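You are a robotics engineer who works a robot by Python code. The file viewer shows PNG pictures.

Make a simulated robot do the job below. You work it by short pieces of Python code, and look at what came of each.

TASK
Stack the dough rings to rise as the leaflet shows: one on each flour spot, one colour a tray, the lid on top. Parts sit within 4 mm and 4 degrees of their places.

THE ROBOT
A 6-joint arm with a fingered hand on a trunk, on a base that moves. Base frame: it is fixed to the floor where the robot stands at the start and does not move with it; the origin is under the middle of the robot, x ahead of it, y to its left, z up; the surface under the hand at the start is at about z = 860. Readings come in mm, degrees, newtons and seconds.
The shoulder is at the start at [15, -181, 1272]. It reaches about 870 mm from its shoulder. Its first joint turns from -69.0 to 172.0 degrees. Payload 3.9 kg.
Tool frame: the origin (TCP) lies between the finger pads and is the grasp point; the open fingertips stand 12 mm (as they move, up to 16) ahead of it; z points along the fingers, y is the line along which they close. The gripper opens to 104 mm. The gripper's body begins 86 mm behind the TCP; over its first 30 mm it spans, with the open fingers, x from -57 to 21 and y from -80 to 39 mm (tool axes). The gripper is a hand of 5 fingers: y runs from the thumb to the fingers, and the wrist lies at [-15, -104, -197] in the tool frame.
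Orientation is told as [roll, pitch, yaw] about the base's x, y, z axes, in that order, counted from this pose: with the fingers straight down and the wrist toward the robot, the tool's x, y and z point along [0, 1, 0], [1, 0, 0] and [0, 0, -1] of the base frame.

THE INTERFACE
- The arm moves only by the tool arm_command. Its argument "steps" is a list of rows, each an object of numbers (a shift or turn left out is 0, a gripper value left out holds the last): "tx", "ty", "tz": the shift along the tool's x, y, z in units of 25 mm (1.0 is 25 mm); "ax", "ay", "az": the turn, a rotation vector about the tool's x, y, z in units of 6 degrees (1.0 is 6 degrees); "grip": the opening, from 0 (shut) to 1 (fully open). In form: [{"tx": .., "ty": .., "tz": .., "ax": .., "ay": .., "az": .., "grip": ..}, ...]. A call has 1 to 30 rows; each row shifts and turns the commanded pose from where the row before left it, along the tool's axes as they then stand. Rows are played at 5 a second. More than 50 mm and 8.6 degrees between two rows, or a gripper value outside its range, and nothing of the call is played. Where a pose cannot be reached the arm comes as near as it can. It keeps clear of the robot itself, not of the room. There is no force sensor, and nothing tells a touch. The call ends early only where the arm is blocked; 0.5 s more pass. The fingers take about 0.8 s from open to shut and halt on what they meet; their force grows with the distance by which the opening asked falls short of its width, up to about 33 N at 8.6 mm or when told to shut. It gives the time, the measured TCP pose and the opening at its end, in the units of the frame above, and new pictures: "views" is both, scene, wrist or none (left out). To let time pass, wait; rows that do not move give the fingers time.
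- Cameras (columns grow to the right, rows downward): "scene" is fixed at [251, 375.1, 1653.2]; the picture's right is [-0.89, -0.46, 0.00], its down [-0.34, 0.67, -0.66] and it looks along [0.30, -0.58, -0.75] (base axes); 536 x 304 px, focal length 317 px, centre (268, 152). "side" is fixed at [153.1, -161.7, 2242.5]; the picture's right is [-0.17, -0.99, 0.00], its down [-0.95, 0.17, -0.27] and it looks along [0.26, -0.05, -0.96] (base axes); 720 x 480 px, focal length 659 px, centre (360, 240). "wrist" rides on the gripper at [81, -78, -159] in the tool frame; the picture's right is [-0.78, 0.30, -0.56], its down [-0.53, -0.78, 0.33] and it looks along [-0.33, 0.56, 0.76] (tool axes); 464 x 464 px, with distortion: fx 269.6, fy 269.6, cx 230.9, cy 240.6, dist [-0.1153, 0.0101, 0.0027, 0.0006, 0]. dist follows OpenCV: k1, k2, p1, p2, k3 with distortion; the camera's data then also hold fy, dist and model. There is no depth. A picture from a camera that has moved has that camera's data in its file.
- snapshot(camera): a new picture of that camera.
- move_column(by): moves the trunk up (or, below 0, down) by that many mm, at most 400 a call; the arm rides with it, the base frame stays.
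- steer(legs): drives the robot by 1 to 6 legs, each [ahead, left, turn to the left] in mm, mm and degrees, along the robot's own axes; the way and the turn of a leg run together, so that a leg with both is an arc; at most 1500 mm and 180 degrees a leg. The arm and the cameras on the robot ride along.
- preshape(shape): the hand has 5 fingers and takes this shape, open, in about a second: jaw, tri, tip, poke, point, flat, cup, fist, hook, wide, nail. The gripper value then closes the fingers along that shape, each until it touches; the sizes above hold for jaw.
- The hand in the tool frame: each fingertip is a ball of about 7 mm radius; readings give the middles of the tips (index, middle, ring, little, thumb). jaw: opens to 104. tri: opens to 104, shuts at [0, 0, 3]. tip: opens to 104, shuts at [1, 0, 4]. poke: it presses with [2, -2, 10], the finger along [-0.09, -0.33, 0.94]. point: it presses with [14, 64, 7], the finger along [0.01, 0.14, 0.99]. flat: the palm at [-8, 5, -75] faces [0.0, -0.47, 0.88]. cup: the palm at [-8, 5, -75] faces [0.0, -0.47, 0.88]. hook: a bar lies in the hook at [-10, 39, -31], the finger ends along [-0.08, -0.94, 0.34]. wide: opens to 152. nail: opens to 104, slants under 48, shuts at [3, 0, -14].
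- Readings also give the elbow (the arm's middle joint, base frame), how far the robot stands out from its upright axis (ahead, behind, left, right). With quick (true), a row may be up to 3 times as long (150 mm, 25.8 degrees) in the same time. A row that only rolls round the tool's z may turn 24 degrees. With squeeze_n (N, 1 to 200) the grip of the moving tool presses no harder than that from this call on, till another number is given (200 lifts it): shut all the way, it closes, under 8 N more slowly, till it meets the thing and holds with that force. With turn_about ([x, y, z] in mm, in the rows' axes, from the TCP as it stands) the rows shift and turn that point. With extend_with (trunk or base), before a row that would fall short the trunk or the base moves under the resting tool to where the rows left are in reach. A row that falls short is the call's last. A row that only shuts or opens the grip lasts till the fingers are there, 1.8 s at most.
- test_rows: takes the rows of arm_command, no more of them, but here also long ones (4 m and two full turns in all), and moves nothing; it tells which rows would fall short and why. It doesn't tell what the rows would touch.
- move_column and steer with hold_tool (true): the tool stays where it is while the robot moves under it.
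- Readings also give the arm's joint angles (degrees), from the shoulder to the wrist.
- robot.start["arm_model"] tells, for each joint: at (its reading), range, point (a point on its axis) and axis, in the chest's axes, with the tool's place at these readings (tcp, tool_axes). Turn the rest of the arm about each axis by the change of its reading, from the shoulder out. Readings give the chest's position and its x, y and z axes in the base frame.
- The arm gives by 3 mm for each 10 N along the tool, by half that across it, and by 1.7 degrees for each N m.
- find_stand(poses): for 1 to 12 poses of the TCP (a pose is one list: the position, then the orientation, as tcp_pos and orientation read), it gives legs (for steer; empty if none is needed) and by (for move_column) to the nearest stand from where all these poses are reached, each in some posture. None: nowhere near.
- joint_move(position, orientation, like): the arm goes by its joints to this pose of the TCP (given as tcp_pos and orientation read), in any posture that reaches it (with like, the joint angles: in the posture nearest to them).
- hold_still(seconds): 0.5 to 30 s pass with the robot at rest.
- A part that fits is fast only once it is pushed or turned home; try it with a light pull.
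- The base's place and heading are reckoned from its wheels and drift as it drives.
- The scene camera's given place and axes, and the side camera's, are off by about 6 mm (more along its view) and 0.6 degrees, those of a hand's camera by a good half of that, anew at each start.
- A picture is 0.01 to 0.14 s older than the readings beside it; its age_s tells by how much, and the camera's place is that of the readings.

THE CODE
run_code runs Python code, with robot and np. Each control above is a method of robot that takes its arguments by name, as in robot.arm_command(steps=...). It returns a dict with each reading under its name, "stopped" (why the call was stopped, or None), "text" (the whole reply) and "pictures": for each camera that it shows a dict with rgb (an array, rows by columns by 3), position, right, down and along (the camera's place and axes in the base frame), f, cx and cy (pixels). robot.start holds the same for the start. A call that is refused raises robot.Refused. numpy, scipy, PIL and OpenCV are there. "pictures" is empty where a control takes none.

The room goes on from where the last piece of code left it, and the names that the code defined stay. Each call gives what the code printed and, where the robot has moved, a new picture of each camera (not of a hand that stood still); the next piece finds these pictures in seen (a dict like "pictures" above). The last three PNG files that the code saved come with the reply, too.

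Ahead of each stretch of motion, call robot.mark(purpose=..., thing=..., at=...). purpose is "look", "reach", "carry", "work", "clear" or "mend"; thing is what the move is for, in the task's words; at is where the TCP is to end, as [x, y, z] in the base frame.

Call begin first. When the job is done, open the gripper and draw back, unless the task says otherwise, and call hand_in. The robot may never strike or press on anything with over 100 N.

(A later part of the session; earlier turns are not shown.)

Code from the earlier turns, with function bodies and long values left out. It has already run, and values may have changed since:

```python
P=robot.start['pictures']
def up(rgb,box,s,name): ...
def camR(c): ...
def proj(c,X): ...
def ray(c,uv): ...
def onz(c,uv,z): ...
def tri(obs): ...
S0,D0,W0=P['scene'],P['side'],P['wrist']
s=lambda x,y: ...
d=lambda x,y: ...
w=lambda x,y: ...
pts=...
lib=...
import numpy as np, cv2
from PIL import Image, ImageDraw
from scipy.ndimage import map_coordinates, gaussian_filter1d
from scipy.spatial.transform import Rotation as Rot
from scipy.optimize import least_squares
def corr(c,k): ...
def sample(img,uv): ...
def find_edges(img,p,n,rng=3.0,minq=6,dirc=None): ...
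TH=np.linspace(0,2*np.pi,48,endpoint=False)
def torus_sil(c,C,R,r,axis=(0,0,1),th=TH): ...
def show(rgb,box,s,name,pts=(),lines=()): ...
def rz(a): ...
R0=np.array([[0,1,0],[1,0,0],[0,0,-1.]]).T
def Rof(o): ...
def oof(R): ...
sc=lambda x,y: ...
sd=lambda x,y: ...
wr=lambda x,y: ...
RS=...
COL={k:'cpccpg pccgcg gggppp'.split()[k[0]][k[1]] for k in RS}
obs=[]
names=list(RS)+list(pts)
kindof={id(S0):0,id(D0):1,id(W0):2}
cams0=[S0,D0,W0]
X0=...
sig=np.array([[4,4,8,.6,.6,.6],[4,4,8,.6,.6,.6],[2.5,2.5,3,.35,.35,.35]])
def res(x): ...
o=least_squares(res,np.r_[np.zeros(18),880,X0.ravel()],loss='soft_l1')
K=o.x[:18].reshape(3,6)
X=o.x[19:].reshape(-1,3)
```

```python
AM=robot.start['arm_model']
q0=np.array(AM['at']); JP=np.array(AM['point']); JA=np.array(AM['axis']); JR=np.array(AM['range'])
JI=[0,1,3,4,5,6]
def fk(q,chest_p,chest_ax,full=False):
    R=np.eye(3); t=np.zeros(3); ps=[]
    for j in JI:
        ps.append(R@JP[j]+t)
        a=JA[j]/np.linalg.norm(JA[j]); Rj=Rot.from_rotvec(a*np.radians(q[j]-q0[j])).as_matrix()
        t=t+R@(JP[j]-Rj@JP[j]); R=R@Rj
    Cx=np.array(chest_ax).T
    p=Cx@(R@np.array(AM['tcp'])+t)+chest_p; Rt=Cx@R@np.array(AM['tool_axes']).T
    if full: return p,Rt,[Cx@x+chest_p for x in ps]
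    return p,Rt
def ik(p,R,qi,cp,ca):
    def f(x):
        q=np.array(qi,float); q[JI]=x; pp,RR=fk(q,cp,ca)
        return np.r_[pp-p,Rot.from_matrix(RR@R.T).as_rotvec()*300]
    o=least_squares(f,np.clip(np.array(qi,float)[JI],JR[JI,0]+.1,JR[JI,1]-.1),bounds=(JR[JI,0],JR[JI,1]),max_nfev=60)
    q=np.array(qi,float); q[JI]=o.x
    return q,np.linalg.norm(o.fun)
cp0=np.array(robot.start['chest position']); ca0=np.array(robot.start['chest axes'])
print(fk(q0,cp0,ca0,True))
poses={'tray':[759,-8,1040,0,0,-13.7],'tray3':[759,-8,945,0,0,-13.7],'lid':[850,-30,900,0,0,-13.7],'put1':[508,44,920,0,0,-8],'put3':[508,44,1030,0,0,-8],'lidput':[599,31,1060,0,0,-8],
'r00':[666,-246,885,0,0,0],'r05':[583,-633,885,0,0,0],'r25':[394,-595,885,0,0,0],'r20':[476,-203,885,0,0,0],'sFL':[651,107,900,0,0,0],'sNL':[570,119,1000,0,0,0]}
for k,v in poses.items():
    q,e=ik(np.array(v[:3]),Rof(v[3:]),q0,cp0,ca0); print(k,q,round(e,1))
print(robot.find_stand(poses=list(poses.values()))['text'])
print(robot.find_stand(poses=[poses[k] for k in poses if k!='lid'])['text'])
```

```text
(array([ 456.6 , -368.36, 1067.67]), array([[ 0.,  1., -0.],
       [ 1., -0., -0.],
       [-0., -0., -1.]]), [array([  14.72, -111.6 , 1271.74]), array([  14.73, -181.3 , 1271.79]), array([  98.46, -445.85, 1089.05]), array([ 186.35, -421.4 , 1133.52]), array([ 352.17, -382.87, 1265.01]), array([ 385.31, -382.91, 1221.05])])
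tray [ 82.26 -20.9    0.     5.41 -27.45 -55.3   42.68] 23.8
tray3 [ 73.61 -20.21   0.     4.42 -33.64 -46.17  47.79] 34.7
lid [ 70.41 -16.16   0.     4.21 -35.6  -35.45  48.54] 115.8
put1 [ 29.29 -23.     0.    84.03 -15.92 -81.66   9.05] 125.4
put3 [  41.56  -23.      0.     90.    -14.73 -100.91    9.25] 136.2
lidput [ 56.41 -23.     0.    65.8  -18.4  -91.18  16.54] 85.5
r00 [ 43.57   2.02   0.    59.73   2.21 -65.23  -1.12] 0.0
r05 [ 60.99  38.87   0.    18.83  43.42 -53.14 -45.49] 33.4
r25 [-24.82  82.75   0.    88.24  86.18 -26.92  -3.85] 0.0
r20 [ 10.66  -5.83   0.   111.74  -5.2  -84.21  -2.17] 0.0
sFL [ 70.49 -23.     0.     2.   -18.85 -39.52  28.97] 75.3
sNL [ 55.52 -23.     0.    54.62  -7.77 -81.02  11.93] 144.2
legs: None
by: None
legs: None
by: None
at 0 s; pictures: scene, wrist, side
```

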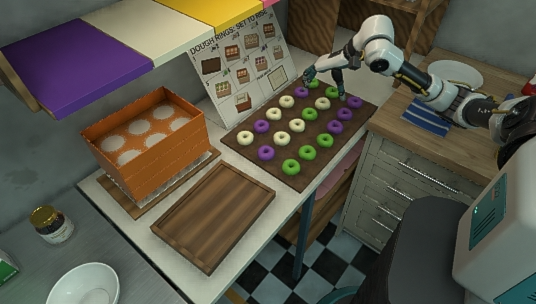

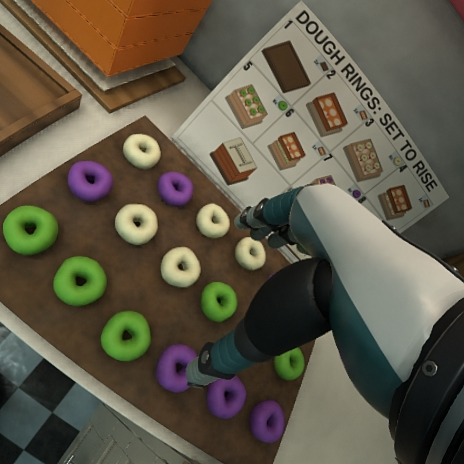

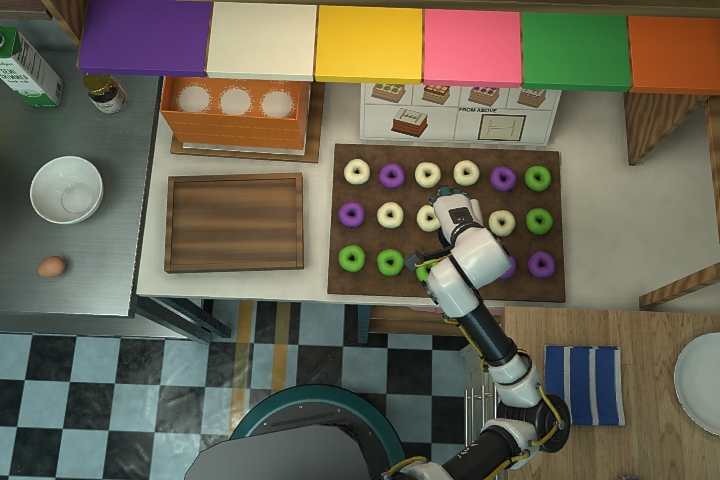

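```python
KK={'scene':K[0].copy(),'side':K[1].copy(),'wrist':K[2].copy()}
Sc,Dc,Wc=corr(S0,K[0]),corr(D0,K[1]),corr(W0,K[2])
s2=lambda x,y:np.array([x/2,y/2])
print('leg foot',tri([(Sc,sc(385,1120)),(Dc,s2(727,686))]))
print('leg top',onz(Dc,s2(730,610),800))
print('counter corner',tri([(Sc,sc(675,483)),(Dc,s2(1009,614))]))
print('knee',tri([(Sc,sc(900,788)),(Dc,s2(680,850))]))
print('knee2',tri([(Sc,sc(830,830)),(Dc,s2(460,880))]))
for z in (700,800,900,1000): print(z,onz(Dc,[s2(680,850),s2(400,905),s2(460,880),s2(730,900)],z), onz(Sc,[sc(900,788),sc(830,830),sc(790,930)],z))
print('handle',tri([(Sc,sc(797,652)),(Dc,s2(990,775))]))
print('left leg',onz(Dc,s2(455,672),0),onz(Dc,s2(415,684),0))
print('awn',tri([(Sc,np.array([170+362/8,282/8])),(Dc,np.array([130+551/3,60+64/3]))]),tri([(Sc,np.array([170+352/8,222/8])),(Dc,np.array([130+551/3,60+42/3]))]))
print('table',onz(Dc,[s2(274,586),s2(1000,610)],865))
up(S0['rgb'],(0,0,290,160),5,'a.png')
up(S0['rgb'],(330,130,536,304),5,'b.png')
```

```text
leg foot (array([ 399.19, -218.13,  -41.42]), [array([0.5, 0.3]), array([-0.1, -0.9])])
leg top [[ 386.98 -215.3   800.  ]]
counter corner (array([ 316.52, -490.66,  909.  ]), [array([0.1, 0. ]), array([-0. , -0.2])])
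knee (array([ 136.67, -125.  , 1067.69]), [array([-4.2, -2.4]), array([-0.4,  5.8])])
knee2 (array([ 166.37,   32.3 , 1208.26]), [array([8. , 4.1]), array([ 0.5, -9.1])])
700 [[ 144.63 -116.11  700.  ]
 [ 140.06  200.79  700.  ]
 [ 155.07  131.73  700.  ]
 [  82.1  -162.22  700.  ]] [[  48.39 -434.82  700.  ]
 [  94.97 -362.3   700.  ]
 [ 104.95 -250.84  700.  ]]
800 [[ 145.   -119.14  800.  ]
 [ 140.72  177.2   800.  ]
 [ 154.76  112.62  800.  ]
 [  86.53 -162.25  800.  ]] [[  69.86 -349.97  800.  ]
 [ 111.56 -285.05  800.  ]
 [ 120.5  -185.25  800.  ]]
900 [[ 145.37 -122.16  900.  ]
 [ 141.39  153.62  900.  ]
 [ 154.45   93.52  900.  ]
 [  90.96 -162.29  900.  ]] [[  91.33 -265.13  900.  ]
 [ 128.15 -207.79  900.  ]
 [ 136.04 -119.67  900.  ]]
1000 [[ 145.74 -125.19 1000.  ]
 [ 142.06  130.04 1000.  ]
 [ 154.15   74.42 1000.  ]
 [  95.38 -162.32 1000.  ]] [[ 112.79 -180.28 1000.  ]
 [ 144.74 -130.54 1000.  ]
 [ 151.59  -54.08 1000.  ]]
handle (array([ 168.4 , -459.73,  793.87]), [array([1.2, 0.6]), array([-0.2, -2. ])])
left leg [[494.01 232.94   0.  ]] [[485.54 301.96   0.  ]]
awn (array([ 680.42, -179.35, 1282.84]), [array([0.1, 0.1]), array([-0.1, -0.2])]) (array([ 683.13, -181.24, 1299.86]), [array([-0.1, -0.1]), array([0.1, 0.2])])
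table [[ 484.51  258.06  865.  ]
 [ 327.42 -493.09  865.  ]]
at 0 s; pictures: a.png, b.png
```

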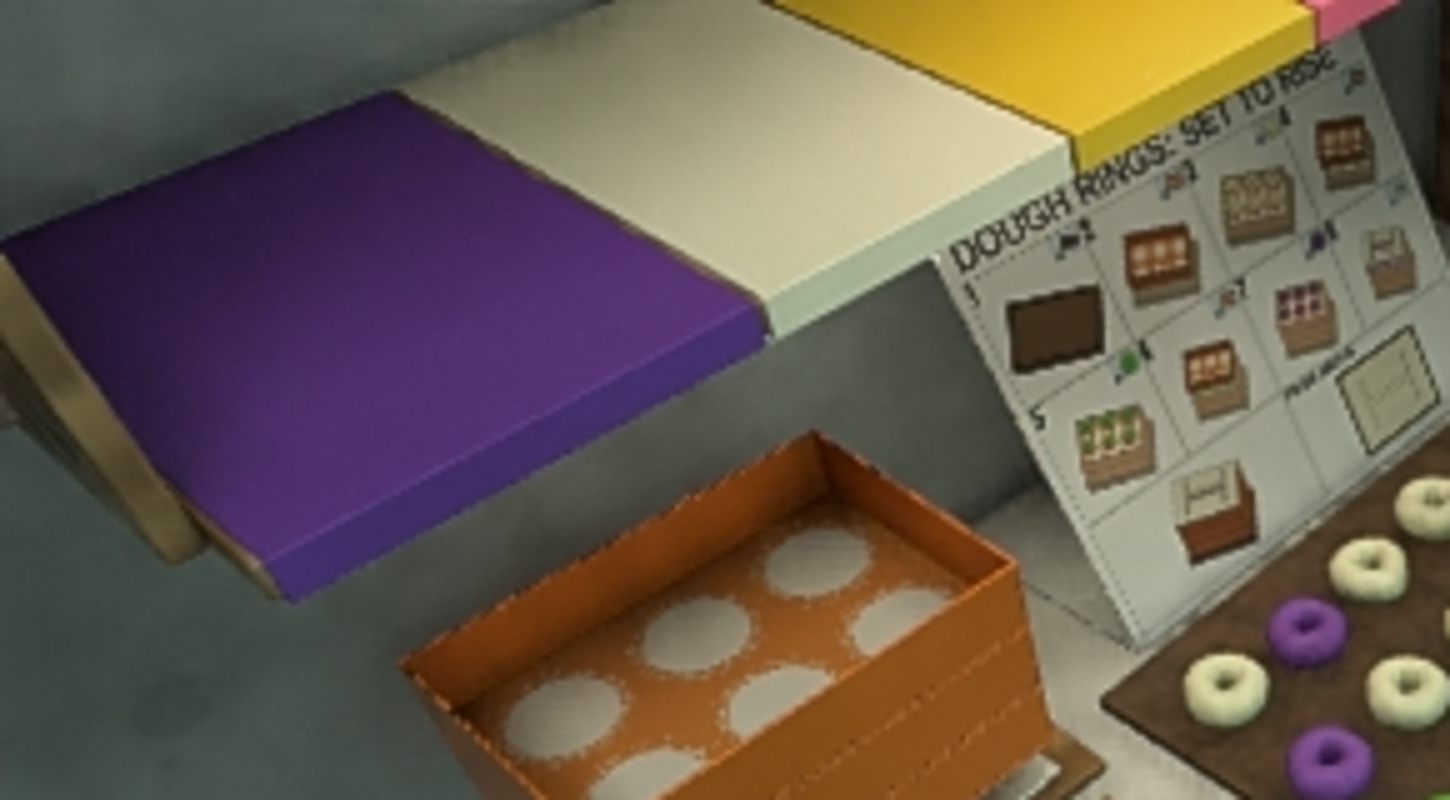

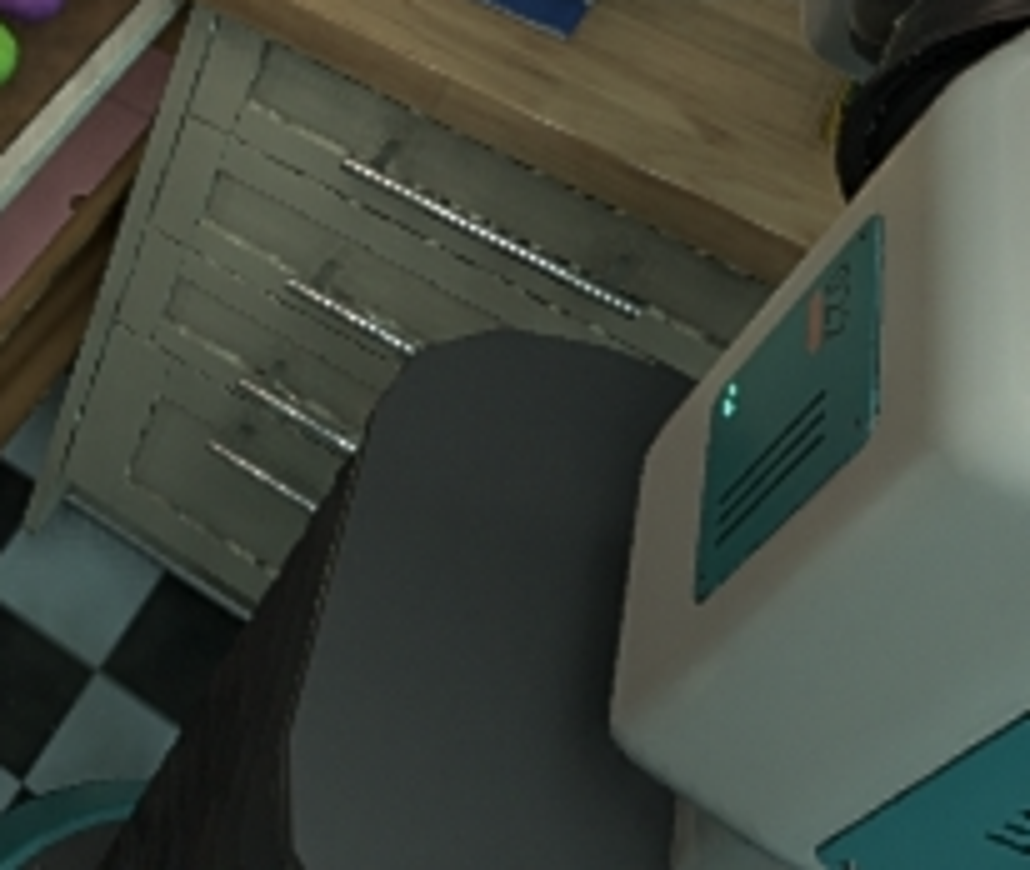

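```python
lib2=r'''
def seg_obs(c,img,A,B,n=14,rng=2.5,minq=5,t0=0.06,t1=0.94,dirc=None):
    t=np.linspace(t0,t1,n); X=np.array(A)+t[:,None]*(np.array(B)-np.array(A))
    p=proj(c,X); q=proj(c,X+(np.array(B)-np.array(A))*1e-3)-p; q/=np.linalg.norm(q,axis=1)[:,None]
    nn=np.c_[q[:,1],-q[:,0]]
    e,ok,m=find_edges(img,p,nn,rng,minq,dirc)
    return e[ok]
def line_res(c,A,B,e):
    if len(e)==0: return np.zeros(0)
    n=np.cross(np.array(A)-c['position'],np.array(B)-c['position']); n/=np.linalg.norm(n)
    return ray(c,e)@n*c['f']
def rect(cx,cy,yaw,Wd,L,z):
    # NL,NR,FR,FL
    return np.array([[-Wd/2,L/2,0],[-Wd/2,-L/2,0],[Wd/2,-L/2,0],[Wd/2,L/2,0]])@rz(yaw).T+[cx,cy,z]
'''
exec(lib2)
top=onz(Sc,[s(297,517),s(762,208),s(540,60),s(82,318)],1058)
print(top,[np.linalg.norm(top[i]-top[i-1]) for i in range(4)])
C=top.mean(0); ex=(top[2]+top[3]-top[0]-top[1]); yaw=np.degrees(np.arctan2(ex[1],ex[0])); print(C,yaw)
for z in (1012,1014,1016):
    sp=onz(Sc,[s(262,375),s(409,285),s(541,205)],z); print(z,(sp-C)@rz(yaw))
    sp=onz(Dc,[d(298,218),d(527,231),d(754,246)],z); print(z,(sp-C)@rz(yaw))
b=onz(Dc,[d(134,1159),d(900,1139),d(890,620),d(157,641)],891); print(b,[np.linalg.norm(b[i]-b[i-1]) for i in range(4)],b.mean(0))
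b=onz(Dc,[d(168,1126),d(862,1106),d(856,650),d(189,672)],891); print(b,[np.linalg.norm(b[i]-b[i-1]) for i in range(4)],b.mean(0))
b=onz(Sc,[s(790,1088),s(1160,641),s(861,464),s(467,836)],891); print(b,[np.linalg.norm(b[i]-b[i-1]) for i in range(4)],b.mean(0))
# ring size
def fit_ring(views,C0,R=17,r=11.5,fix=None,rng=2.5,it=3):
    x=np.r_[C0,R,r]
    for k in range(it):
        E=[]
        for c,img in views:
            p,n=torus_sil(c,x[:3],x[3],x[4]); e,ok,m=find_edges(img,p,n,rng if k==0 else 1.5,8); E.append((e,ok))
        def f(y):
            out=[]
            for (c,img),(e,ok) in zip(views,E):
                p,n=torus_sil(c,y[:3],y[3],y[4]); out.append((((p-e)*n).sum(1))[ok])
            return np.concatenate(out)
        o=least_squares(f,x,loss='cauchy',f_scale=0.4); x=o.x
    return x,np.abs(o.fun).mean()
V0=[(Sc,S0['rgb']),(Dc,D0['rgb']),(Wc,W0['rgb'])]
for i,k in enumerate(RS):
    if all(u is not None for u in RS[k]): print(k,COL[k],*fit_ring(V0,X[i]))
```

```text
[[ 791.41  121.91 1058.  ]
 [ 727.31 -137.8  1058.  ]
 [ 910.23 -183.58 1058.  ]
 [ 974.63   78.21 1058.  ]] [np.float64(188.35690184330485), np.float64(267.5051057508838), np.float64(188.56967547640153), np.float64(269.59447855293934)]
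[ 850.9   -30.32 1058.  ] -13.734169099539379
1012 [[ 45.98  86.06 -46.  ]
 [ 45.75  -0.34 -46.  ]
 [ 44.98 -84.98 -46.  ]]
1012 [[-41.82  86.42 -46.  ]
 [-41.4    0.63 -46.  ]
 [-41.85 -84.32 -46.  ]]
1014 [[ 43.73  86.57 -44.  ]
 [ 43.51   0.44 -44.  ]
 [ 42.73 -83.93 -44.  ]]
1014 [[-42.81  85.8  -44.  ]
 [-42.39   0.15 -44.  ]
 [-42.84 -84.66 -44.  ]]
1016 [[ 41.48  87.09 -42.  ]
 [ 41.26   1.23 -42.  ]
 [ 40.49 -82.88 -42.  ]]
1016 [[-43.8   85.18 -42.  ]
 [-43.38  -0.33 -42.  ]
 [-43.82 -85.01 -42.  ]]
[[ 515.69  189.61  891.  ]
 [ 473.24  -99.07  891.  ]
 [ 682.61 -126.79  891.  ]
 [ 723.76  160.6   891.  ]] [np.float64(210.08677160575496), np.float64(291.7871102747753), np.float64(211.20038269423418), np.float64(290.31602853120916)] [598.82  31.09 891.  ]
[[ 526.33  175.59  891.  ]
 [ 488.53  -86.69  891.  ]
 [ 672.41 -111.64  891.  ]
 [ 708.58  149.4   891.  ]] [np.float64(184.11710627201776), np.float64(264.9889723217255), np.float64(185.565235709523), np.float64(263.5377544418469)] [598.96  31.67 891.  ]
[[ 514.85  189.21  891.  ]
 [ 475.43  -95.24  891.  ]
 [ 682.04 -125.93  891.  ]
 [ 723.45  159.82  891.  ]] [np.float64(210.6615688043234), np.float64(287.1662821246459), np.float64(208.87492017722184), np.float64(288.7299857521885)] [598.94  31.97 891.  ]
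(0, 0) c [ 665.88 -246.05  886.16   14.44   13.85] 0.2144182554229269
(0, 1) p [ 642.05 -319.14  888.87   17.14    9.95] 0.32130972919651307
(0, 2) c [ 632.85 -397.19  886.22   14.63   13.53] 0.32409874051230014
(0, 3) c [ 621.85 -480.86  886.54   14.29   13.83] 0.29493139992143624
(1, 0) p [ 571.31 -218.15  886.89   12.53   14.57] 0.32645322656372167
(1, 1) c [ 555.51 -299.93  886.14   15.19   13.12] 0.24900570944063785
(1, 5) g [ 487.5  -611.04  887.7    14.08   13.64] 0.3801078087519756
(2, 0) g [ 476.02 -202.83  885.5    17.13   11.18] 0.339692658321245
(2, 1) g [ 453.9  -280.37  886.37   19.29    8.93] 0.356192672685165
(2, 5) p [ 393.99 -592.56  888.38   14.27   13.16] 0.37772110657073593
at 0 s; pictures: none, as the robot has not moved
```

```python
import time
JAn=np.array([a/np.linalg.norm(a) if np.linalg.norm(a)>0 else a for a in JA])
TA=np.array(AM['tool_axes']).T; U_,_,V_=np.linalg.svd(TA); TA=U_@V_; TP=np.array(AM['tcp'])
def rod(a,t):
    Kx=np.array([[0,-a[2],a[1]],[a[2],0,-a[0]],[-a[1],a[0],0]]); return np.eye(3)+np.sin(t)*Kx+(1-np.cos(t))*Kx@Kx
def fkc(q):
    R=np.eye(3); t=np.zeros(3); ps=[]; ax=[]
    for j in JI:
        ps.append(R@JP[j]+t); ax.append(R@JAn[j])
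        Rj=rod(JAn[j],np.radians(q[j]-q0[j])); t=t+R@(JP[j]-Rj@JP[j]); R=R@Rj
    return R@TP+t,R@TA,np.array(ps),np.array(ax)
def ikc(p,R,qi,n=40):
    q=np.array(qi,float)
    for it in range(n):
        pp,RR,ps,ax=fkc(q); E=R@RR.T
        w=Rot.from_matrix(E).as_rotvec()
        e=np.r_[p-pp,w*300]
        if np.linalg.norm(e)<0.05: break
        J=np.r_[np.cross(ax,pp-ps).T,ax.T*300]
        dq=np.degrees(np.linalg.solve(J.T@J+np.eye(6)*100,J.T@e)); m=np.abs(dq).max()
        if m>20: dq*=20/m
        q[JI]=np.clip(q[JI]+dq,JR[JI,0],JR[JI,1])
    return q,np.linalg.norm(e)
def chest(b,dz=0):
    Rb=rz(b[2]); return Rb@(cp0-[-3.6,4.2,0])+[b[0],b[1],dz],Rb@ca0.T
def ikw(pose,ch,qi=(20,20,0,90,0,-70,0)):
    cp,Cx=ch; return ikc(Cx.T@(np.array(pose[:3])-cp),Cx.T@Rof(pose[3:]),qi)
def marg(q): 
    m=np.minimum(q-JR[:,0],JR[:,1]-q); m[3]=min(q[3]-15,JR[3,1]-q[3]); return m[JI].min()
BC=np.array([598.9,31.4]); BY=-8.1
spot=lambda i,j:BC+(rz(BY)@[43*(1-2*i),85.3*(1-j),0])[:2]
fixed={'tray1':[759,-8,1055,0,-15,-13.7],'tray3':[759,-8,940,0,-15,-13.7],'put1':[506,45,920,0,-15,-8],'put3':[506,45,1040,0,-15,-8],'lidput':[599,31,1075,0,-10,-8],'lid':[851,-30,900,0,-10,-13.7]}
def evalstand(b,dz,verbose=False):
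    ch=chest(b,dz); out={}
    for k,v in fixed.items():
        q,e=ikw(v,ch); out[k]=marg(q) if e<1 else -e
        if verbose: print(k,q,round(e,1))
    for k,p in {'r00':X[0],'r05':X[5],'r25':X[17],'r20':X[12]}.items():
        best=-999
        for yw in (-60,-35,-10,15):
            q,e=ikw([*p,0,0,yw],ch); m=marg(q) if e<1 else -e
            if verbose: print(k,yw,q,round(e,1))
            best=max(best,m)
        out[k]=best
    return out
t=time.time()
for b in [(100,100,0),(100,150,0),(130,200,0),(100,50,20),(130,100,20),(130,150,20),(100,0,35),(130,50,35),(150,100,35),(130,50,50),(150,200,-10),(150,250,-10)]:
    for dz in (0,-80):
        o=evalstand(b,dz); print(b,dz,{k:int(v) for k,v in o.items()})
print(time.time()-t)
```

```text
(100, 100, 0) 0 {'tray1': 0, 'tray3': 2, 'put1': -357, 'put3': -206, 'lidput': -265, 'lid': 4, 'r00': 38, 'r05': -1, 'r25': 22, 'r20': 18}
(100, 100, 0) -80 {'tray1': -1, 'tray3': 0, 'put1': -176, 'put3': -264, 'lidput': -239, 'lid': 10, 'r00': 27, 'r05': 25, 'r25': -24, 'r20': 9}
(100, 150, 0) 0 {'tray1': 6, 'tray3': 8, 'put1': -314, 'put3': -178, 'lidput': -124, 'lid': 10, 'r00': 42, 'r05': -64, 'r25': 28, 'r20': 18}
(100, 150, 0) -80 {'tray1': 6, 'tray3': 7, 'put1': -172, 'put3': -187, 'lidput': -111, 'lid': 14, 'r00': 31, 'r05': -37, 'r25': 27, 'r20': 9}
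(130, 200, 0) 0 {'tray1': 12, 'tray3': 13, 'put1': -139, 'put3': -177, 'lidput': -34, 'lid': 19, 'r00': 44, 'r05': -103, 'r25': 22, 'r20': 18}
(130, 200, 0) -80 {'tray1': 12, 'tray3': 13, 'put1': -766, 'put3': -209, 'lidput': -23, 'lid': 19, 'r00': 35, 'r05': -75, 'r25': 17, 'r20': 3}
(100, 50, 20) 0 {'tray1': 17, 'tray3': 18, 'put1': -404, 'put3': -292, 'lidput': -76, 'lid': 26, 'r00': 37, 'r05': 9, 'r25': -268, 'r20': 7}
(100, 50, 20) -80 {'tray1': 17, 'tray3': 17, 'put1': -285, 'put3': -304, 'lidput': -61, 'lid': 26, 'r00': 26, 'r05': 14, 'r25': -343, 'r20': -64}
(130, 100, 20) 0 {'tray1': 23, 'tray3': 23, 'put1': -551, 'put3': -297, 'lidput': -25, 'lid': 31, 'r00': 33, 'r05': -2, 'r25': -206, 'r20': 5}
(130, 100, 20) -80 {'tray1': 14, 'tray3': 23, 'put1': -285, 'put3': -255, 'lidput': -6, 'lid': 31, 'r00': 5, 'r05': -30, 'r25': -249, 'r20': -39}
(130, 150, 20) 0 {'tray1': 23, 'tray3': 33, 'put1': -98, 'put3': -173, 'lidput': 3, 'lid': 37, 'r00': 35, 'r05': 18, 'r25': -118, 'r20': -42}
(130, 150, 20) -80 {'tray1': 12, 'tray3': 28, 'put1': -158, 'put3': -151, 'lidput': -75, 'lid': 38, 'r00': 20, 'r05': 15, 'r25': -90, 'r20': -86}
(100, 0, 35) 0 {'tray1': 21, 'tray3': 31, 'put1': -206, 'put3': -362, 'lidput': 3, 'lid': 38, 'r00': 10, 'r05': -204, 'r25': -461, 'r20': 0}
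(100, 0, 35) -80 {'tray1': 11, 'tray3': 25, 'put1': -415, 'put3': -345, 'lidput': 0, 'lid': 36, 'r00': -4, 'r05': -297, 'r25': -410, 'r20': -101}
(130, 50, 35) 0 {'tray1': 15, 'tray3': 33, 'put1': -347, 'put3': -447, 'lidput': 6, 'lid': 43, 'r00': -38, 'r05': -121, 'r25': -530, 'r20': -26}
(130, 50, 35) -80 {'tray1': 4, 'tray3': 20, 'put1': -373, 'put3': -423, 'lidput': -50, 'lid': 31, 'r00': -88, 'r05': -97, 'r25': -485, 'r20': -92}
(150, 100, 35) 0 {'tray1': 12, 'tray3': 28, 'put1': -354, 'put3': -356, 'lidput': -20, 'lid': 43, 'r00': -101, 'r05': -18, 'r25': -680, 'r20': -35}
(150, 100, 35) -80 {'tray1': 0, 'tray3': 18, 'put1': -228, 'put3': -616, 'lidput': -133, 'lid': 31, 'r00': -200, 'r05': -193, 'r25': -567, 'r20': -116}
(130, 50, 50) 0 {'tray1': -57, 'tray3': 23, 'put1': -56, 'put3': -146, 'lidput': -73, 'lid': 42, 'r00': -201, 'r05': -664, 'r25': -785, 'r20': -101}
(130, 50, 50) -80 {'tray1': -82, 'tray3': -40, 'put1': -130, 'put3': -109, 'lidput': -195, 'lid': -7, 'r00': -271, 'r05': -502, 'r25': -635, 'r20': -124}
(150, 200, -10) 0 {'tray1': -3, 'tray3': 2, 'put1': -726, 'put3': -116, 'lidput': -201, 'lid': 9, 'r00': 40, 'r05': -95, 'r25': 50, 'r20': 22}
(150, 200, -10) -80 {'tray1': -5, 'tray3': 0, 'put1': -109, 'put3': -120, 'lidput': -179, 'lid': 8, 'r00': 29, 'r05': -76, 'r25': 48, 'r20': 9}
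(150, 250, -10) 0 {'tray1': 7, 'tray3': 9, 'put1': -95, 'put3': -192, 'lidput': -49, 'lid': 14, 'r00': 44, 'r05': -139, 'r25': 21, 'r20': 27}
(150, 250, -10) -80 {'tray1': 7, 'tray3': 8, 'put1': -178, 'put3': -191, 'lidput': -39, 'lid': 13, 'r00': 33, 'r05': -133, 'r25': 37, 'r20': 13}
8.932766199111938
at 0 s; pictures: none, as the robot has not moved
```

```python
def ikc(p,R,qi,n=60):
    q=np.array(qi,float); lo,hi=JR[JI,0],JR[JI,1]
    for it in range(n):
        pp,RR,ps,ax=fkc(q); E=R@RR.T
        v=np.array([E[2,1]-E[1,2],E[0,2]-E[2,0],E[1,0]-E[0,1]])/2; sn=np.linalg.norm(v); an=np.arctan2(sn,(np.trace(E)-1)/2)
        w_=v*(an/sn if sn>1e-9 else 1)
        e=np.r_[p-pp,w_*300]
        if np.linalg.norm(e)<0.05: break
        J=np.r_[np.cross(ax,pp-ps).T,ax.T*300]
        for _ in range(3):
            dq=np.degrees(np.linalg.solve(J.T@J+np.eye(6)*50,J.T@e))
            bad=((q[JI]<=lo+1e-6)&(dq<-1e-9))|((q[JI]>=hi-1e-6)&(dq>1e-9))
            if not bad.any(): break
            J[:,bad]=0
        m=np.abs(dq).max()
        if m<1e-3: break
        if m>15: dq*=15/m
        q[JI]=np.clip(q[JI]+dq,lo,hi)
    return q,np.linalg.norm(e)
def sc_(pose,ch):
    q,e=ikw(pose,ch); return (marg(q) if e<1 else -e/5),q
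def evalstand(b,dz,pt=-15,verbose=False,lid=True):
    ch=chest(b,dz); out={}
    fx={'tray1':[759,-8,1055,0,pt,-13.7],'tray3':[759,-8,940,0,pt,-13.7],'put1':[506,45,920,0,pt,-8],'put3':[506,45,1035,0,pt,-8]}
    if lid: fx.update({'lidput':[599,31,1070,0,-5,-8],'lid':[851,-30,900,0,-5,-13.7]})
    for k,v in fx.items():
        out[k],q=sc_(v,ch)
        if verbose: print(k,q,round(out[k],1))
    for k,p in {'r00':X[0],'r05':X[5],'r25':X[17],'r20':X[12]}.items():
        best=-999
        for yw in (-45,-15,15):
            m,q=sc_([*p,0,0,yw],ch)
            if verbose: print(k,yw,q,round(m,1))
            best=max(best,m)
        out[k]=best
    return out
t=time.time(); RES=[]
for bx in (0,50,100):
  for by in (50,125,200):
    for h in (10,25,40):
      for dz in (0,70):
        o=evalstand((bx,by,h),dz,-10); RES.append((min(o.values()),(bx,by,h),dz,o))
RES.sort(key=lambda r:-r[0])
for r in RES[:14]: print(r[1],r[2],{k:int(v) for k,v in r[3].items()})
print(time.time()-t)
```

```text
(100, 50, 40) 70 {'tray1': 21, 'tray3': 40, 'put1': 2, 'put3': -3, 'lidput': 5, 'lid': 50, 'r00': -4, 'r05': -1, 'r25': -3, 'r20': 4}
(50, 50, 25) 70 {'tray1': 28, 'tray3': 27, 'put1': -2, 'put3': -6, 'lidput': 11, 'lid': -2, 'r00': 55, 'r05': 26, 'r25': -2, 'r20': 23}
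(100, 125, 25) 70 {'tray1': 29, 'tray3': 36, 'put1': 3, 'put3': -2, 'lidput': 11, 'lid': 37, 'r00': 42, 'r05': -7, 'r25': -2, 'r20': 12}
(0, 50, 25) 0 {'tray1': 30, 'tray3': 29, 'put1': 1, 'put3': -1, 'lidput': 11, 'lid': -7, 'r00': 56, 'r05': -3, 'r25': -7, 'r20': 14}
(0, 50, 40) 70 {'tray1': 34, 'tray3': 48, 'put1': 23, 'put3': 14, 'lidput': 11, 'lid': -4, 'r00': 43, 'r05': -8, 'r25': 0, 'r20': 0}
(50, 50, 25) 0 {'tray1': 27, 'tray3': 28, 'put1': -5, 'put3': -7, 'lidput': 8, 'lid': 19, 'r00': 45, 'r05': 24, 'r25': -10, 'r20': 11}
(50, 50, 40) 70 {'tray1': 27, 'tray3': 44, 'put1': 13, 'put3': 8, 'lidput': 7, 'lid': 31, 'r00': 37, 'r05': -11, 'r25': -2, 'r20': 0}
(100, 125, 10) 70 {'tray1': 16, 'tray3': 17, 'put1': -7, 'put3': -11, 'lidput': -1, 'lid': 3, 'r00': 56, 'r05': -12, 'r25': 7, 'r20': 24}
(100, 125, 10) 0 {'tray1': 16, 'tray3': 17, 'put1': -10, 'put3': -12, 'lidput': -1, 'lid': 23, 'r00': 50, 'r05': -3, 'r25': 0, 'r20': 13}
(100, 50, 25) 70 {'tray1': 25, 'tray3': 25, 'put1': -8, 'put3': -12, 'lidput': 2, 'lid': 31, 'r00': 44, 'r05': 18, 'r25': -4, 'r20': 17}
(50, 125, 25) 0 {'tray1': 25, 'tray3': 38, 'put1': 8, 'put3': 4, 'lidput': 1, 'lid': 26, 'r00': 48, 'r05': -11, 'r25': -1, 'r20': -12}
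(100, 50, 25) 0 {'tray1': 21, 'tray3': 25, 'put1': -11, 'put3': -13, 'lidput': 2, 'lid': 32, 'r00': 32, 'r05': -2, 'r25': -10, 'r20': 5}
(50, 125, 10) 70 {'tray1': 19, 'tray3': 19, 'put1': -3, 'put3': -7, 'lidput': 4, 'lid': -10, 'r00': 53, 'r05': -13, 'r25': 10, 'r20': 32}
(0, 50, 25) 70 {'tray1': 30, 'tray3': 29, 'put1': 5, 'put3': 0, 'lidput': 17, 'lid': -13, 'r00': 60, 'r05': -8, 'r25': 7, 'r20': 27}
13.015966415405273
at 0 s; pictures: none, as the robot has not moved
```

```python
def evalstand(b,dz,pt=-15,verbose=False,lid=True):
    ch=chest(b,dz); out={}
    fx={'tray1':[759,-8,1055,0,pt,-13.7],'put1':[506,45,920,0,pt,-8],'put3':[506,45,1030,0,pt,-8]}
    if lid: fx.update({'lidput':[599,31,1070,0,-10,-8],'lid':[851,-30,900,0,-10,-13.7]})
    for k,v in fx.items():
        out[k],q=sc_(v,ch)
        if verbose: print(k,q,round(out[k],1))
    for k,p,yws in [('r05',X[5],(-45,-30,-15)),('r25',X[17],(-80,-55,-30)),('r20',X[12],(-60,-30,0)),('sNL',[*spot(1,0),1060],(-50,-8,35)),('sFL',[*spot(0,0),1060],(-50,-8,35))]:
        best=-999
        for yw in yws:
            m,q=sc_([*p,0,0,yw],ch)
            if verbose: print(k,yw,q,round(m,1))
            best=max(best,m)
        out[k]=best
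    return out
t=time.time(); RES=[]
for bx in (0,25,50,75):
  for by in (0,30,60,90):
    for h in (25,32,40,48):
      for dz in (70,):
        o=evalstand((bx,by,h),dz); RES.append((min(o.values()),(bx,by,h),dz,o))
RES.sort(key=lambda r:-r[0])
for r in RES[:14]: print(r[1],r[2],{k:int(v) for k,v in r[3].items()})
print(time.time()-t)
evalstand(RES[0][1],70,verbose=True)
```

```text
(50, 90, 32) 70 {'tray1': 35, 'put1': 10, 'put3': 4, 'lidput': 16, 'lid': 25, 'r05': -7, 'r25': -8, 'r20': 20, 'sNL': 10, 'sFL': 18}
(50, 90, 25) 70 {'tray1': 33, 'put1': 2, 'put3': -3, 'lidput': 17, 'lid': 7, 'r05': -9, 'r25': -8, 'r20': 21, 'sNL': 10, 'sFL': 17}
(25, 60, 25) 70 {'tray1': 29, 'put1': 1, 'put3': -3, 'lidput': 14, 'lid': -6, 'r05': -5, 'r25': -9, 'r20': 24, 'sNL': 13, 'sFL': 21}
(50, 60, 48) 70 {'tray1': 31, 'put1': 20, 'put3': 3, 'lidput': 5, 'lid': 45, 'r05': -7, 'r25': -11, 'r20': -8, 'sNL': 6, 'sFL': 21}
(25, 60, 32) 70 {'tray1': 38, 'put1': 9, 'put3': 3, 'lidput': 19, 'lid': -10, 'r05': -4, 'r25': -11, 'r20': 20, 'sNL': 12, 'sFL': 20}
(25, 60, 40) 70 {'tray1': 34, 'put1': 18, 'put3': 10, 'lidput': 13, 'lid': 21, 'r05': -5, 'r25': -11, 'r20': 14, 'sNL': 14, 'sFL': 23}
(50, 60, 25) 70 {'tray1': 28, 'put1': -1, 'put3': -6, 'lidput': 11, 'lid': 0, 'r05': 18, 'r25': -11, 'r20': 21, 'sNL': 9, 'sFL': 18}
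(75, 90, 25) 70 {'tray1': 32, 'put1': -1, 'put3': -5, 'lidput': 13, 'lid': 26, 'r05': -1, 'r25': -11, 'r20': 19, 'sNL': 8, 'sFL': 15}
(0, 60, 48) 70 {'tray1': 36, 'put1': 24, 'put3': 8, 'lidput': 13, 'lid': 18, 'r05': -11, 'r25': -9, 'r20': -8, 'sNL': 15, 'sFL': 32}
(0, 60, 32) 70 {'tray1': 40, 'put1': 13, 'put3': 9, 'lidput': 20, 'lid': -8, 'r05': -11, 'r25': -9, 'r20': 24, 'sNL': 14, 'sFL': 23}
(0, 30, 32) 70 {'tray1': 36, 'put1': 8, 'put3': 2, 'lidput': 22, 'lid': -9, 'r05': 5, 'r25': -12, 'r20': 24, 'sNL': 15, 'sFL': 23}
(25, 60, 48) 70 {'tray1': 33, 'put1': 22, 'put3': 5, 'lidput': 8, 'lid': 34, 'r05': -12, 'r25': -10, 'r20': -8, 'sNL': 10, 'sFL': 26}
(0, 60, 40) 70 {'tray1': 37, 'put1': 23, 'put3': 13, 'lidput': 15, 'lid': -1, 'r05': -12, 'r25': -9, 'r20': 19, 'sNL': 16, 'sFL': 25}
(25, 30, 25) 70 {'tray1': 26, 'put1': -2, 'put3': -7, 'lidput': 9, 'lid': -7, 'r05': 24, 'r25': -12, 'r20': 24, 'sNL': 8, 'sFL': 19}
12.474334478378296
tray1 [ 24.08  21.85   0.    94.84 -13.68 -79.26  41.93] 35.7
put1 [-17.05 -12.13   0.   119.34 -42.99 -58.05  40.36] 10.9
put3 [ -6.59 -18.91   0.   134.9  -42.16 -75.85  20.11] 4.1
lidput [ 11.54   7.91   0.   126.15 -21.29 -98.31  30.65] 16.7
lid [ 39.91  20.26   0.    40.13 -16.68 -43.09  46.59] 25.1
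r05 -45 [  4.11  64.82   0.    10.9   81.31 -30.76   0.95] -7.3
r05 -30 [-13.97  68.12   0.    21.48 109.05 -30.33 -18.55] -7.1
r05 -15 [-30.23  60.82   0.    17.   -28.42  39.99 120.16] -23.6
r25 -80 [-66.    67.34   0.    61.4   43.07 -25.82 124.57] -12.1
r25 -55 [-66.    62.03   0.    44.69  -7.87   6.05 149.71] -11.5
r25 -30 [-66.    59.08   0.    43.69  32.85  24.2   86.97] -8.8
r20 -60 [-38.97  47.41   0.   123.12   3.04 -93.21 120.03] 20.9
r20 -30 [-58.06  63.96   0.   123.78  -4.25 -66.09 120.  ] -4.3
r20 0 [-66.    70.89   0.   113.87 -22.9  -44.15 118.28] -7.8
sNL -50 [  28.12  -15.89    0.     99.    -56.98 -111.84   59.23] 3.2
sNL -8 [  20.95  -12.73    0.    116.12  -36.16 -101.92   22.52] 10.3
sNL 35 [  17.37    6.86    0.    126.17    8.51 -105.12    2.28] 9.9
sFL -50 [  37.34   -4.69    0.     84.66  -43.84 -110.07   64.89] 4.9
sFL -8 [  28.97    0.98    0.    102.94  -22.13 -100.06   29.8 ] 14.9
sFL 35 [ 25.16  17.7    0.   110.64  19.17 -96.61   4.01] 18.4
at 0 s; pictures: none, as the robot has not moved
```

```python
def ikbest(pose,ch,seeds=((20,20,0,90,0,-70,0),(0,60,0,70,70,-50,0),(-30,80,0,70,110,-40,-20))):
    best=(-999,None)
    for sd_ in seeds:
        q,e=ikw(pose,ch,sd_); m=marg(q) if e<1 else -e/5
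        if m>best[0]: best=(m,q)
    return best
for b,dz in [((50,80,28),70),((50,70,20),70),((30,70,25),70),((60,100,22),70)]:
    ch=chest(b,dz); print(b,dz)
    for k,p in [('r05',X[5]),('r15',X[11]),('r25',X[17]),('r24',X[16]),('r23',X[15])]:
        print(k,[ (yw,int(ikbest([*p,0,0,yw],ch)[0])) for yw in (-60,-45,-30,-15,0,15,30,45)])
    print({k:int(sc_(v,ch)[0]) for k,v in {'put1':[506,45,920,0,-15,-8],'put1b':[506,45,920,0,-8,-8],'put3':[506,45,1030,0,-15,-8],'put3b':[506,45,1030,0,-8,-8],'put3c':[506,45,1030,0,0,-8],'lid':[851,-30,900,0,-10,-13.7]}.items()})
ps=[[759,-8,1055,0,-12,-13.7],[506,45,920,0,-12,-8],[506,45,1030,0,-12,-8],[599,31,1070,0,-10,-8],[851,-30,900,0,-10,-13.7],[583,-633,885,0,0,-35],[394,-595,885,0,0,0],[476,-203,885,0,0,-20]]
print(robot.find_stand(poses=ps)['text'])
print(robot.find_stand(poses=ps[:5])['text'])
print(robot.find_stand(poses=ps[:4]+ps[5:])['text'])
```

```text
(50, 80, 28) 70
r05 [(-60, -4), (-45, -4), (-30, -11), (-15, -11), (0, -20), (15, -17), (30, -19), (45, -43)]
r15 [(-60, -2), (-45, -2), (-30, -1), (-15, 16), (0, -4), (15, -8), (30, -14), (45, -37)]
r25 [(-60, -11), (-45, -11), (-30, -9), (-15, -6), (0, -2), (15, 11), (30, -8), (45, -8)]
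r24 [(-60, -16), (-45, -16), (-30, -17), (-15, -15), (0, -11), (15, -7), (30, -4), (45, 0)]
r23 [(-60, -14), (-45, -16), (-30, -18), (-15, -19), (0, -18), (15, -14), (30, -11), (45, -12)]
{'put1': 4, 'put1b': 6, 'put3': -2, 'put3b': 0, 'put3c': 6, 'lid': 15}
(50, 70, 20) 70
r05 [(-60, -3), (-45, -3), (-30, -7), (-15, -16), (0, -27), (15, -39), (30, -51), (45, -61)]
r15 [(-60, 7), (-45, 5), (-30, 9), (-15, 21), (0, 17), (15, -6), (30, -20), (45, -34)]
r25 [(-60, -9), (-45, -9), (-30, -9), (-15, -6), (0, -2), (15, 10), (30, 3), (45, -7)]
r24 [(-60, -11), (-45, -12), (-30, -12), (-15, -14), (0, -10), (15, -6), (30, -6), (45, -2)]
r23 [(-60, -19), (-45, -18), (-30, -12), (-15, -13), (0, -15), (15, -12), (30, -9), (45, -8)]
{'put1': -4, 'put1b': -3, 'put3': -9, 'put3b': -7, 'put3c': -4, 'lid': -1}
(30, 70, 25) 70
r05 [(-60, -5), (-45, -6), (-30, -12), (-15, -21), (0, -16), (15, -19), (30, -46), (45, -67)]
r15 [(-60, 0), (-45, 0), (-30, 14), (-15, 12), (0, -1), (15, -8), (30, -22), (45, -36)]
r25 [(-60, -10), (-45, -10), (-30, -9), (-15, -6), (0, -2), (15, 11), (30, -4), (45, -12)]
r24 [(-60, -12), (-45, -13), (-30, -14), (-15, -13), (0, -10), (15, -6), (30, -7), (45, -3)]
r23 [(-60, -24), (-45, -12), (-30, -14), (-15, -15), (0, -16), (15, -13), (30, -9), (45, -10)]
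{'put1': 2, 'put1b': 4, 'put3': -3, 'put3b': 0, 'put3c': 3, 'lid': -4}
(60, 100, 22) 70
r05 [(-60, -9), (-45, -10), (-30, -12), (-15, -15), (0, -18), (15, -40), (30, -26), (45, -65)]
r15 [(-60, 8), (-45, 8), (-30, 17), (-15, 18), (0, -7), (15, -18), (30, -14), (45, -29)]
r25 [(-60, -8), (-45, -8), (-30, -6), (-15, -3), (0, 0), (15, 0), (30, -8), (45, -19)]
r24 [(-60, -12), (-45, -13), (-30, -13), (-15, -12), (0, -8), (15, -4), (30, -4), (45, 0)]
r23 [(-60, -11), (-45, -13), (-30, -15), (-15, -16), (0, -15), (15, -11), (30, -8), (45, -8)]
{'put1': 0, 'put1b': 1, 'put3': -4, 'put3b': -2, 'put3c': 0, 'lid': 9}
legs: None
by: None
legs: [[0.0, -75.0, 0.0], [0.0, 0.0, 60.0]]
by: -200.0
legs: None
by: None
at 0 s; pictures: scene, wrist, side
```

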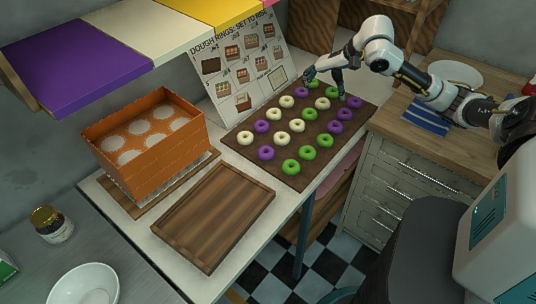

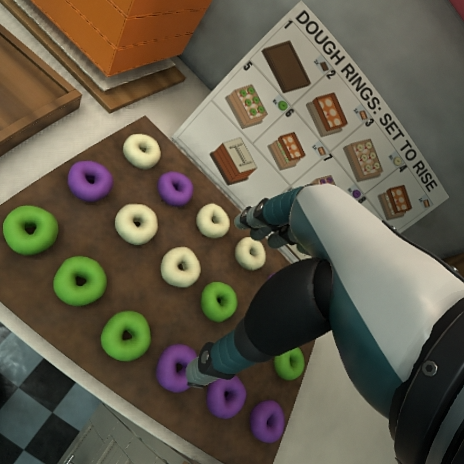

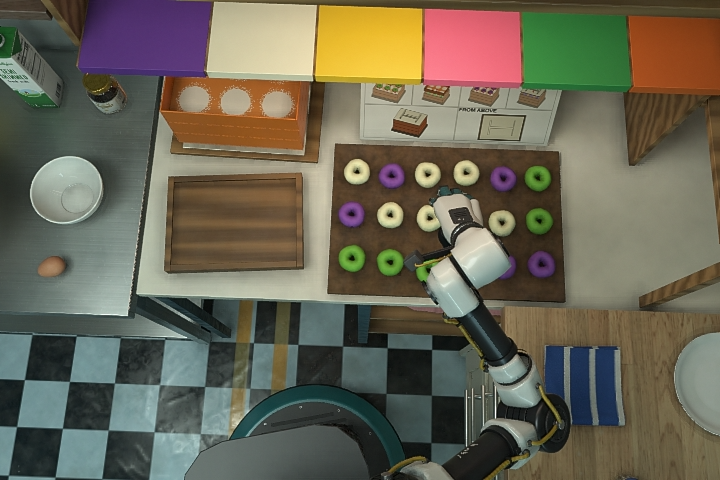

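```python
RK=list(RS); RP={k:X[i].copy() for i,k in enumerate(RK)}
def ringbest(p,ch,yws=(-60,-45,-30,-15,0,15,30)):
    best=(-999,0)
    for yw in yws:
        q,e=ikw([*p,0,0,yw],ch,(0,40,0,80,30,-60,20)); m=min(marg(q),abs(q[5])-12) if e<1 else -e/5
        if m>best[0]: best=(m,yw)
    return best
t=time.time()
for b,dz in [((20,50,28),70),((0,40,28),70),((0,20,30),70),((30,60,32),70),((0,60,24),70),((0,50,35),40),((0,30,35),0),((30,60,10),30),((40,60,0),0),((20,40,10),0),((20,60,15),70)]:
    ch=chest(b,dz); print(b,dz,{k:int(sc_(v,ch)[0]) for k,v in {'tray1':[759,-8,1055,0,-15,-13.7],'put1':[506,45,920,0,-15,-8],'put2':[506,45,975,0,-15,-8],'put3':[506,45,1025,0,-15,-8],'lid':[851,-30,900,0,-10,-13.7],'sNL':[*spot(1,0),1060,0,0,0],'sFL':[*spot(0,0),1060,0,0,0]}.items()})
    for col in 'cgp':
        print('   ',col,[(k,)+tuple(int(v) for v in ringbest(RP[k],ch)) for k in RK if COL[k]==col])
print(time.time()-t)
```

```text
(20, 50, 28) 70 {'tray1': 32, 'put1': 4, 'put2': 0, 'put3': -1, 'lid': -5, 'sNL': 5, 'sFL': 17}
    c [((0, 0), 47, -30), ((0, 2), 47, -45), ((0, 3), 46, -60), ((1, 1), 40, -45), ((1, 2), 0, -60), ((1, 4), 11, 30)]
    g [((0, 5), -2, -45), ((1, 3), -1, 30), ((1, 5), 8, -15), ((2, 0), 26, -45), ((2, 1), 24, -60), ((2, 2), -10, -30)]
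    p [((0, 1), 46, -30), ((0, 4), 35, -60), ((1, 0), 39, -30), ((2, 3), -11, 30), ((2, 4), -5, 30), ((2, 5), 0, 30)]
(0, 40, 28) 70 {'tray1': 32, 'put1': 5, 'put2': 2, 'put3': 0, 'lid': -11, 'sNL': 6, 'sFL': 17}
    c [((0, 0), 48, -30), ((0, 2), 48, -45), ((0, 3), 43, -60), ((1, 1), 40, -30), ((1, 2), 36, -60), ((1, 4), 10, 15)]
    g [((0, 5), -5, -45), ((1, 3), 9, 30), ((1, 5), 10, -15), ((2, 0), 26, -30), ((2, 1), 24, -45), ((2, 2), -9, -60)]
    p [((0, 1), 48, -30), ((0, 4), 35, -60), ((1, 0), 41, -15), ((2, 3), -10, 30), ((2, 4), -4, 30), ((2, 5), 0, 15)]
(0, 20, 30) 70 {'tray1': 32, 'put1': 4, 'put2': 1, 'put3': 0, 'lid': -10, 'sNL': 6, 'sFL': 17}
    c [((0, 0), 48, -15), ((0, 2), 50, -45), ((0, 3), 49, -60), ((1, 1), 38, -45), ((1, 2), 31, -60), ((1, 4), 19, 30)]
    g [((0, 5), 18, -45), ((1, 3), -2, 30), ((1, 5), 18, 0), ((2, 0), 25, -30), ((2, 1), 23, -45), ((2, 2), -6, -60)]
    p [((0, 1), 49, -30), ((0, 4), 37, -60), ((1, 0), 39, -15), ((2, 3), -12, -45), ((2, 4), -7, 30), ((2, 5), 2, 30)]
(30, 60, 32) 70 {'tray1': 38, 'put1': 8, 'put2': 5, 'put3': 2, 'lid': 3, 'sNL': 10, 'sFL': 19}
    c [((0, 0), 50, -30), ((0, 2), 45, -60), ((0, 3), 37, -60), ((1, 1), 30, -60), ((1, 2), -7, 30), ((1, 4), 8, 30)]
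    g [((0, 5), 0, -60), ((1, 3), -2, 30), ((1, 5), 1, -15), ((2, 0), 21, -45), ((2, 1), -4, -60), ((2, 2), -11, -45)]
    p [((0, 1), 48, -45), ((0, 4), 25, -60), ((1, 0), 35, -30), ((2, 3), -12, 30), ((2, 4), -5, 30), ((2, 5), 0, 15)]
(0, 60, 24) 70 {'tray1': 29, 'put1': 4, 'put2': 0, 'put3': -1, 'lid': -13, 'sNL': 4, 'sFL': 15}
    c [((0, 0), 49, -30), ((0, 2), 48, -45), ((0, 3), 38, -45), ((1, 1), 45, -30), ((1, 2), 41, -60), ((1, 4), 18, 15)]
    g [((0, 5), -10, -45), ((1, 3), 31, -60), ((1, 5), 20, -60), ((2, 0), 28, -30), ((2, 1), 28, -45), ((2, 2), -7, -60)]
    p [((0, 1), 48, -30), ((0, 4), 26, -45), ((1, 0), 44, -15), ((2, 3), -11, 30), ((2, 4), -1, 30), ((2, 5), 16, 15)]
(0, 50, 35) 40 {'tray1': 36, 'put1': 14, 'put2': 12, 'put3': 10, 'lid': -11, 'sNL': 10, 'sFL': 16}
    c [((0, 0), 48, -30), ((0, 2), 39, -60), ((0, 3), 25, 15), ((1, 1), -5, -60), ((1, 2), -10, 30), ((1, 4), 6, 30)]
    g [((0, 5), 0, -60), ((1, 3), -5, 30), ((1, 5), -2, -15), ((2, 0), 17, -45), ((2, 1), -15, -60), ((2, 2), -19, -30)]
    p [((0, 1), 44, -45), ((0, 4), 4, -60), ((1, 0), 31, -45), ((2, 3), -16, 30), ((2, 4), -8, 30), ((2, 5), 0, 30)]
(0, 30, 35) 0 {'tray1': 32, 'put1': 8, 'put2': 6, 'put3': 5, 'lid': 6, 'sNL': 6, 'sFL': 12}
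    c [((0, 0), 43, -15), ((0, 2), -2, 30), ((0, 3), 18, 30), ((1, 1), -11, -60), ((1, 2), -16, 30), ((1, 4), -6, 30)]
    g [((0, 5), 7, -30), ((1, 3), -13, 30), ((1, 5), -1, 15), ((2, 0), 5, -60), ((2, 1), -19, -60), ((2, 2), -29, 0)]
    p [((0, 1), 30, -60), ((0, 4), 7, 15), ((1, 0), 25, -45), ((2, 3), -22, 30), ((2, 4), -14, 30), ((2, 5), -4, 30)]
(30, 60, 10) 30 {'tray1': 11, 'put1': -14, 'put2': -16, 'put3': -17, 'lid': -10, 'sNL': -15, 'sFL': -3}
    c [((0, 0), 48, 15), ((0, 2), 51, -30), ((0, 3), 44, -45), ((1, 1), 47, 30), ((1, 2), 44, -30), ((1, 4), 50, -60)]
    g [((0, 5), -4, -45), ((1, 3), 50, -45), ((1, 5), 41, -60), ((2, 0), 26, -30), ((2, 1), 25, -45), ((2, 2), 25, -60)]
    p [((0, 1), 51, 0), ((0, 4), 35, -30), ((1, 0), 44, 30), ((2, 3), -7, 30), ((2, 4), -3, 30), ((2, 5), 28, 30)]
(40, 60, 0) 0 {'tray1': 0, 'put1': -24, 'put2': -25, 'put3': -26, 'lid': -11, 'sNL': -26, 'sFL': -17}
    c [((0, 0), 38, 30), ((0, 2), 48, -15), ((0, 3), 42, -30), ((1, 1), 39, 15), ((1, 2), 47, 15), ((1, 4), 50, 15)]
    g [((0, 5), -3, -60), ((1, 3), 50, 15), ((1, 5), 49, -60), ((2, 0), 24, 30), ((2, 1), 26, 30), ((2, 2), 24, -45)]
    p [((0, 1), 42, 0), ((0, 4), 31, -30), ((1, 0), 33, 15), ((2, 3), 30, -60), ((2, 4), 38, -60), ((2, 5), 40, 30)]
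(20, 40, 10) 0 {'tray1': 9, 'put1': -17, 'put2': -18, 'put3': -19, 'lid': -11, 'sNL': -16, 'sFL': -5}
    c [((0, 0), 43, 15), ((0, 2), 51, 0), ((0, 3), 50, -30), ((1, 1), 44, 30), ((1, 2), 40, -30), ((1, 4), 45, -60)]
    g [((0, 5), 16, -45), ((1, 3), 44, -45), ((1, 5), 45, -60), ((2, 0), 25, -30), ((2, 1), 20, -45), ((2, 2), 19, -60)]
    p [((0, 1), 46, 0), ((0, 4), 43, -30), ((1, 0), 39, 30), ((2, 3), -7, -60), ((2, 4), -6, 30), ((2, 5), 0, 30)]
(20, 60, 15) 70 {'tray1': 17, 'put1': -6, 'put2': -9, 'put3': -11, 'lid': -14, 'sNL': -8, 'sFL': 3}
    c [((0, 0), 50, 30), ((0, 2), 49, -45), ((0, 3), 37, -45), ((1, 1), 46, -30), ((1, 2), 46, -45), ((1, 4), 44, -60)]
    g [((0, 5), -7, -60), ((1, 3), 46, -60), ((1, 5), 34, -60), ((2, 0), 31, -30), ((2, 1), 30, -45), ((2, 2), 30, -60)]
    p [((0, 1), 50, -30), ((0, 4), 26, -45), ((1, 0), 47, 30), ((2, 3), -5, -60), ((2, 4), -1, 30), ((2, 5), 17, 15)]
18.436294555664062
at 0 s; pictures: none, as the robot has not moved
```

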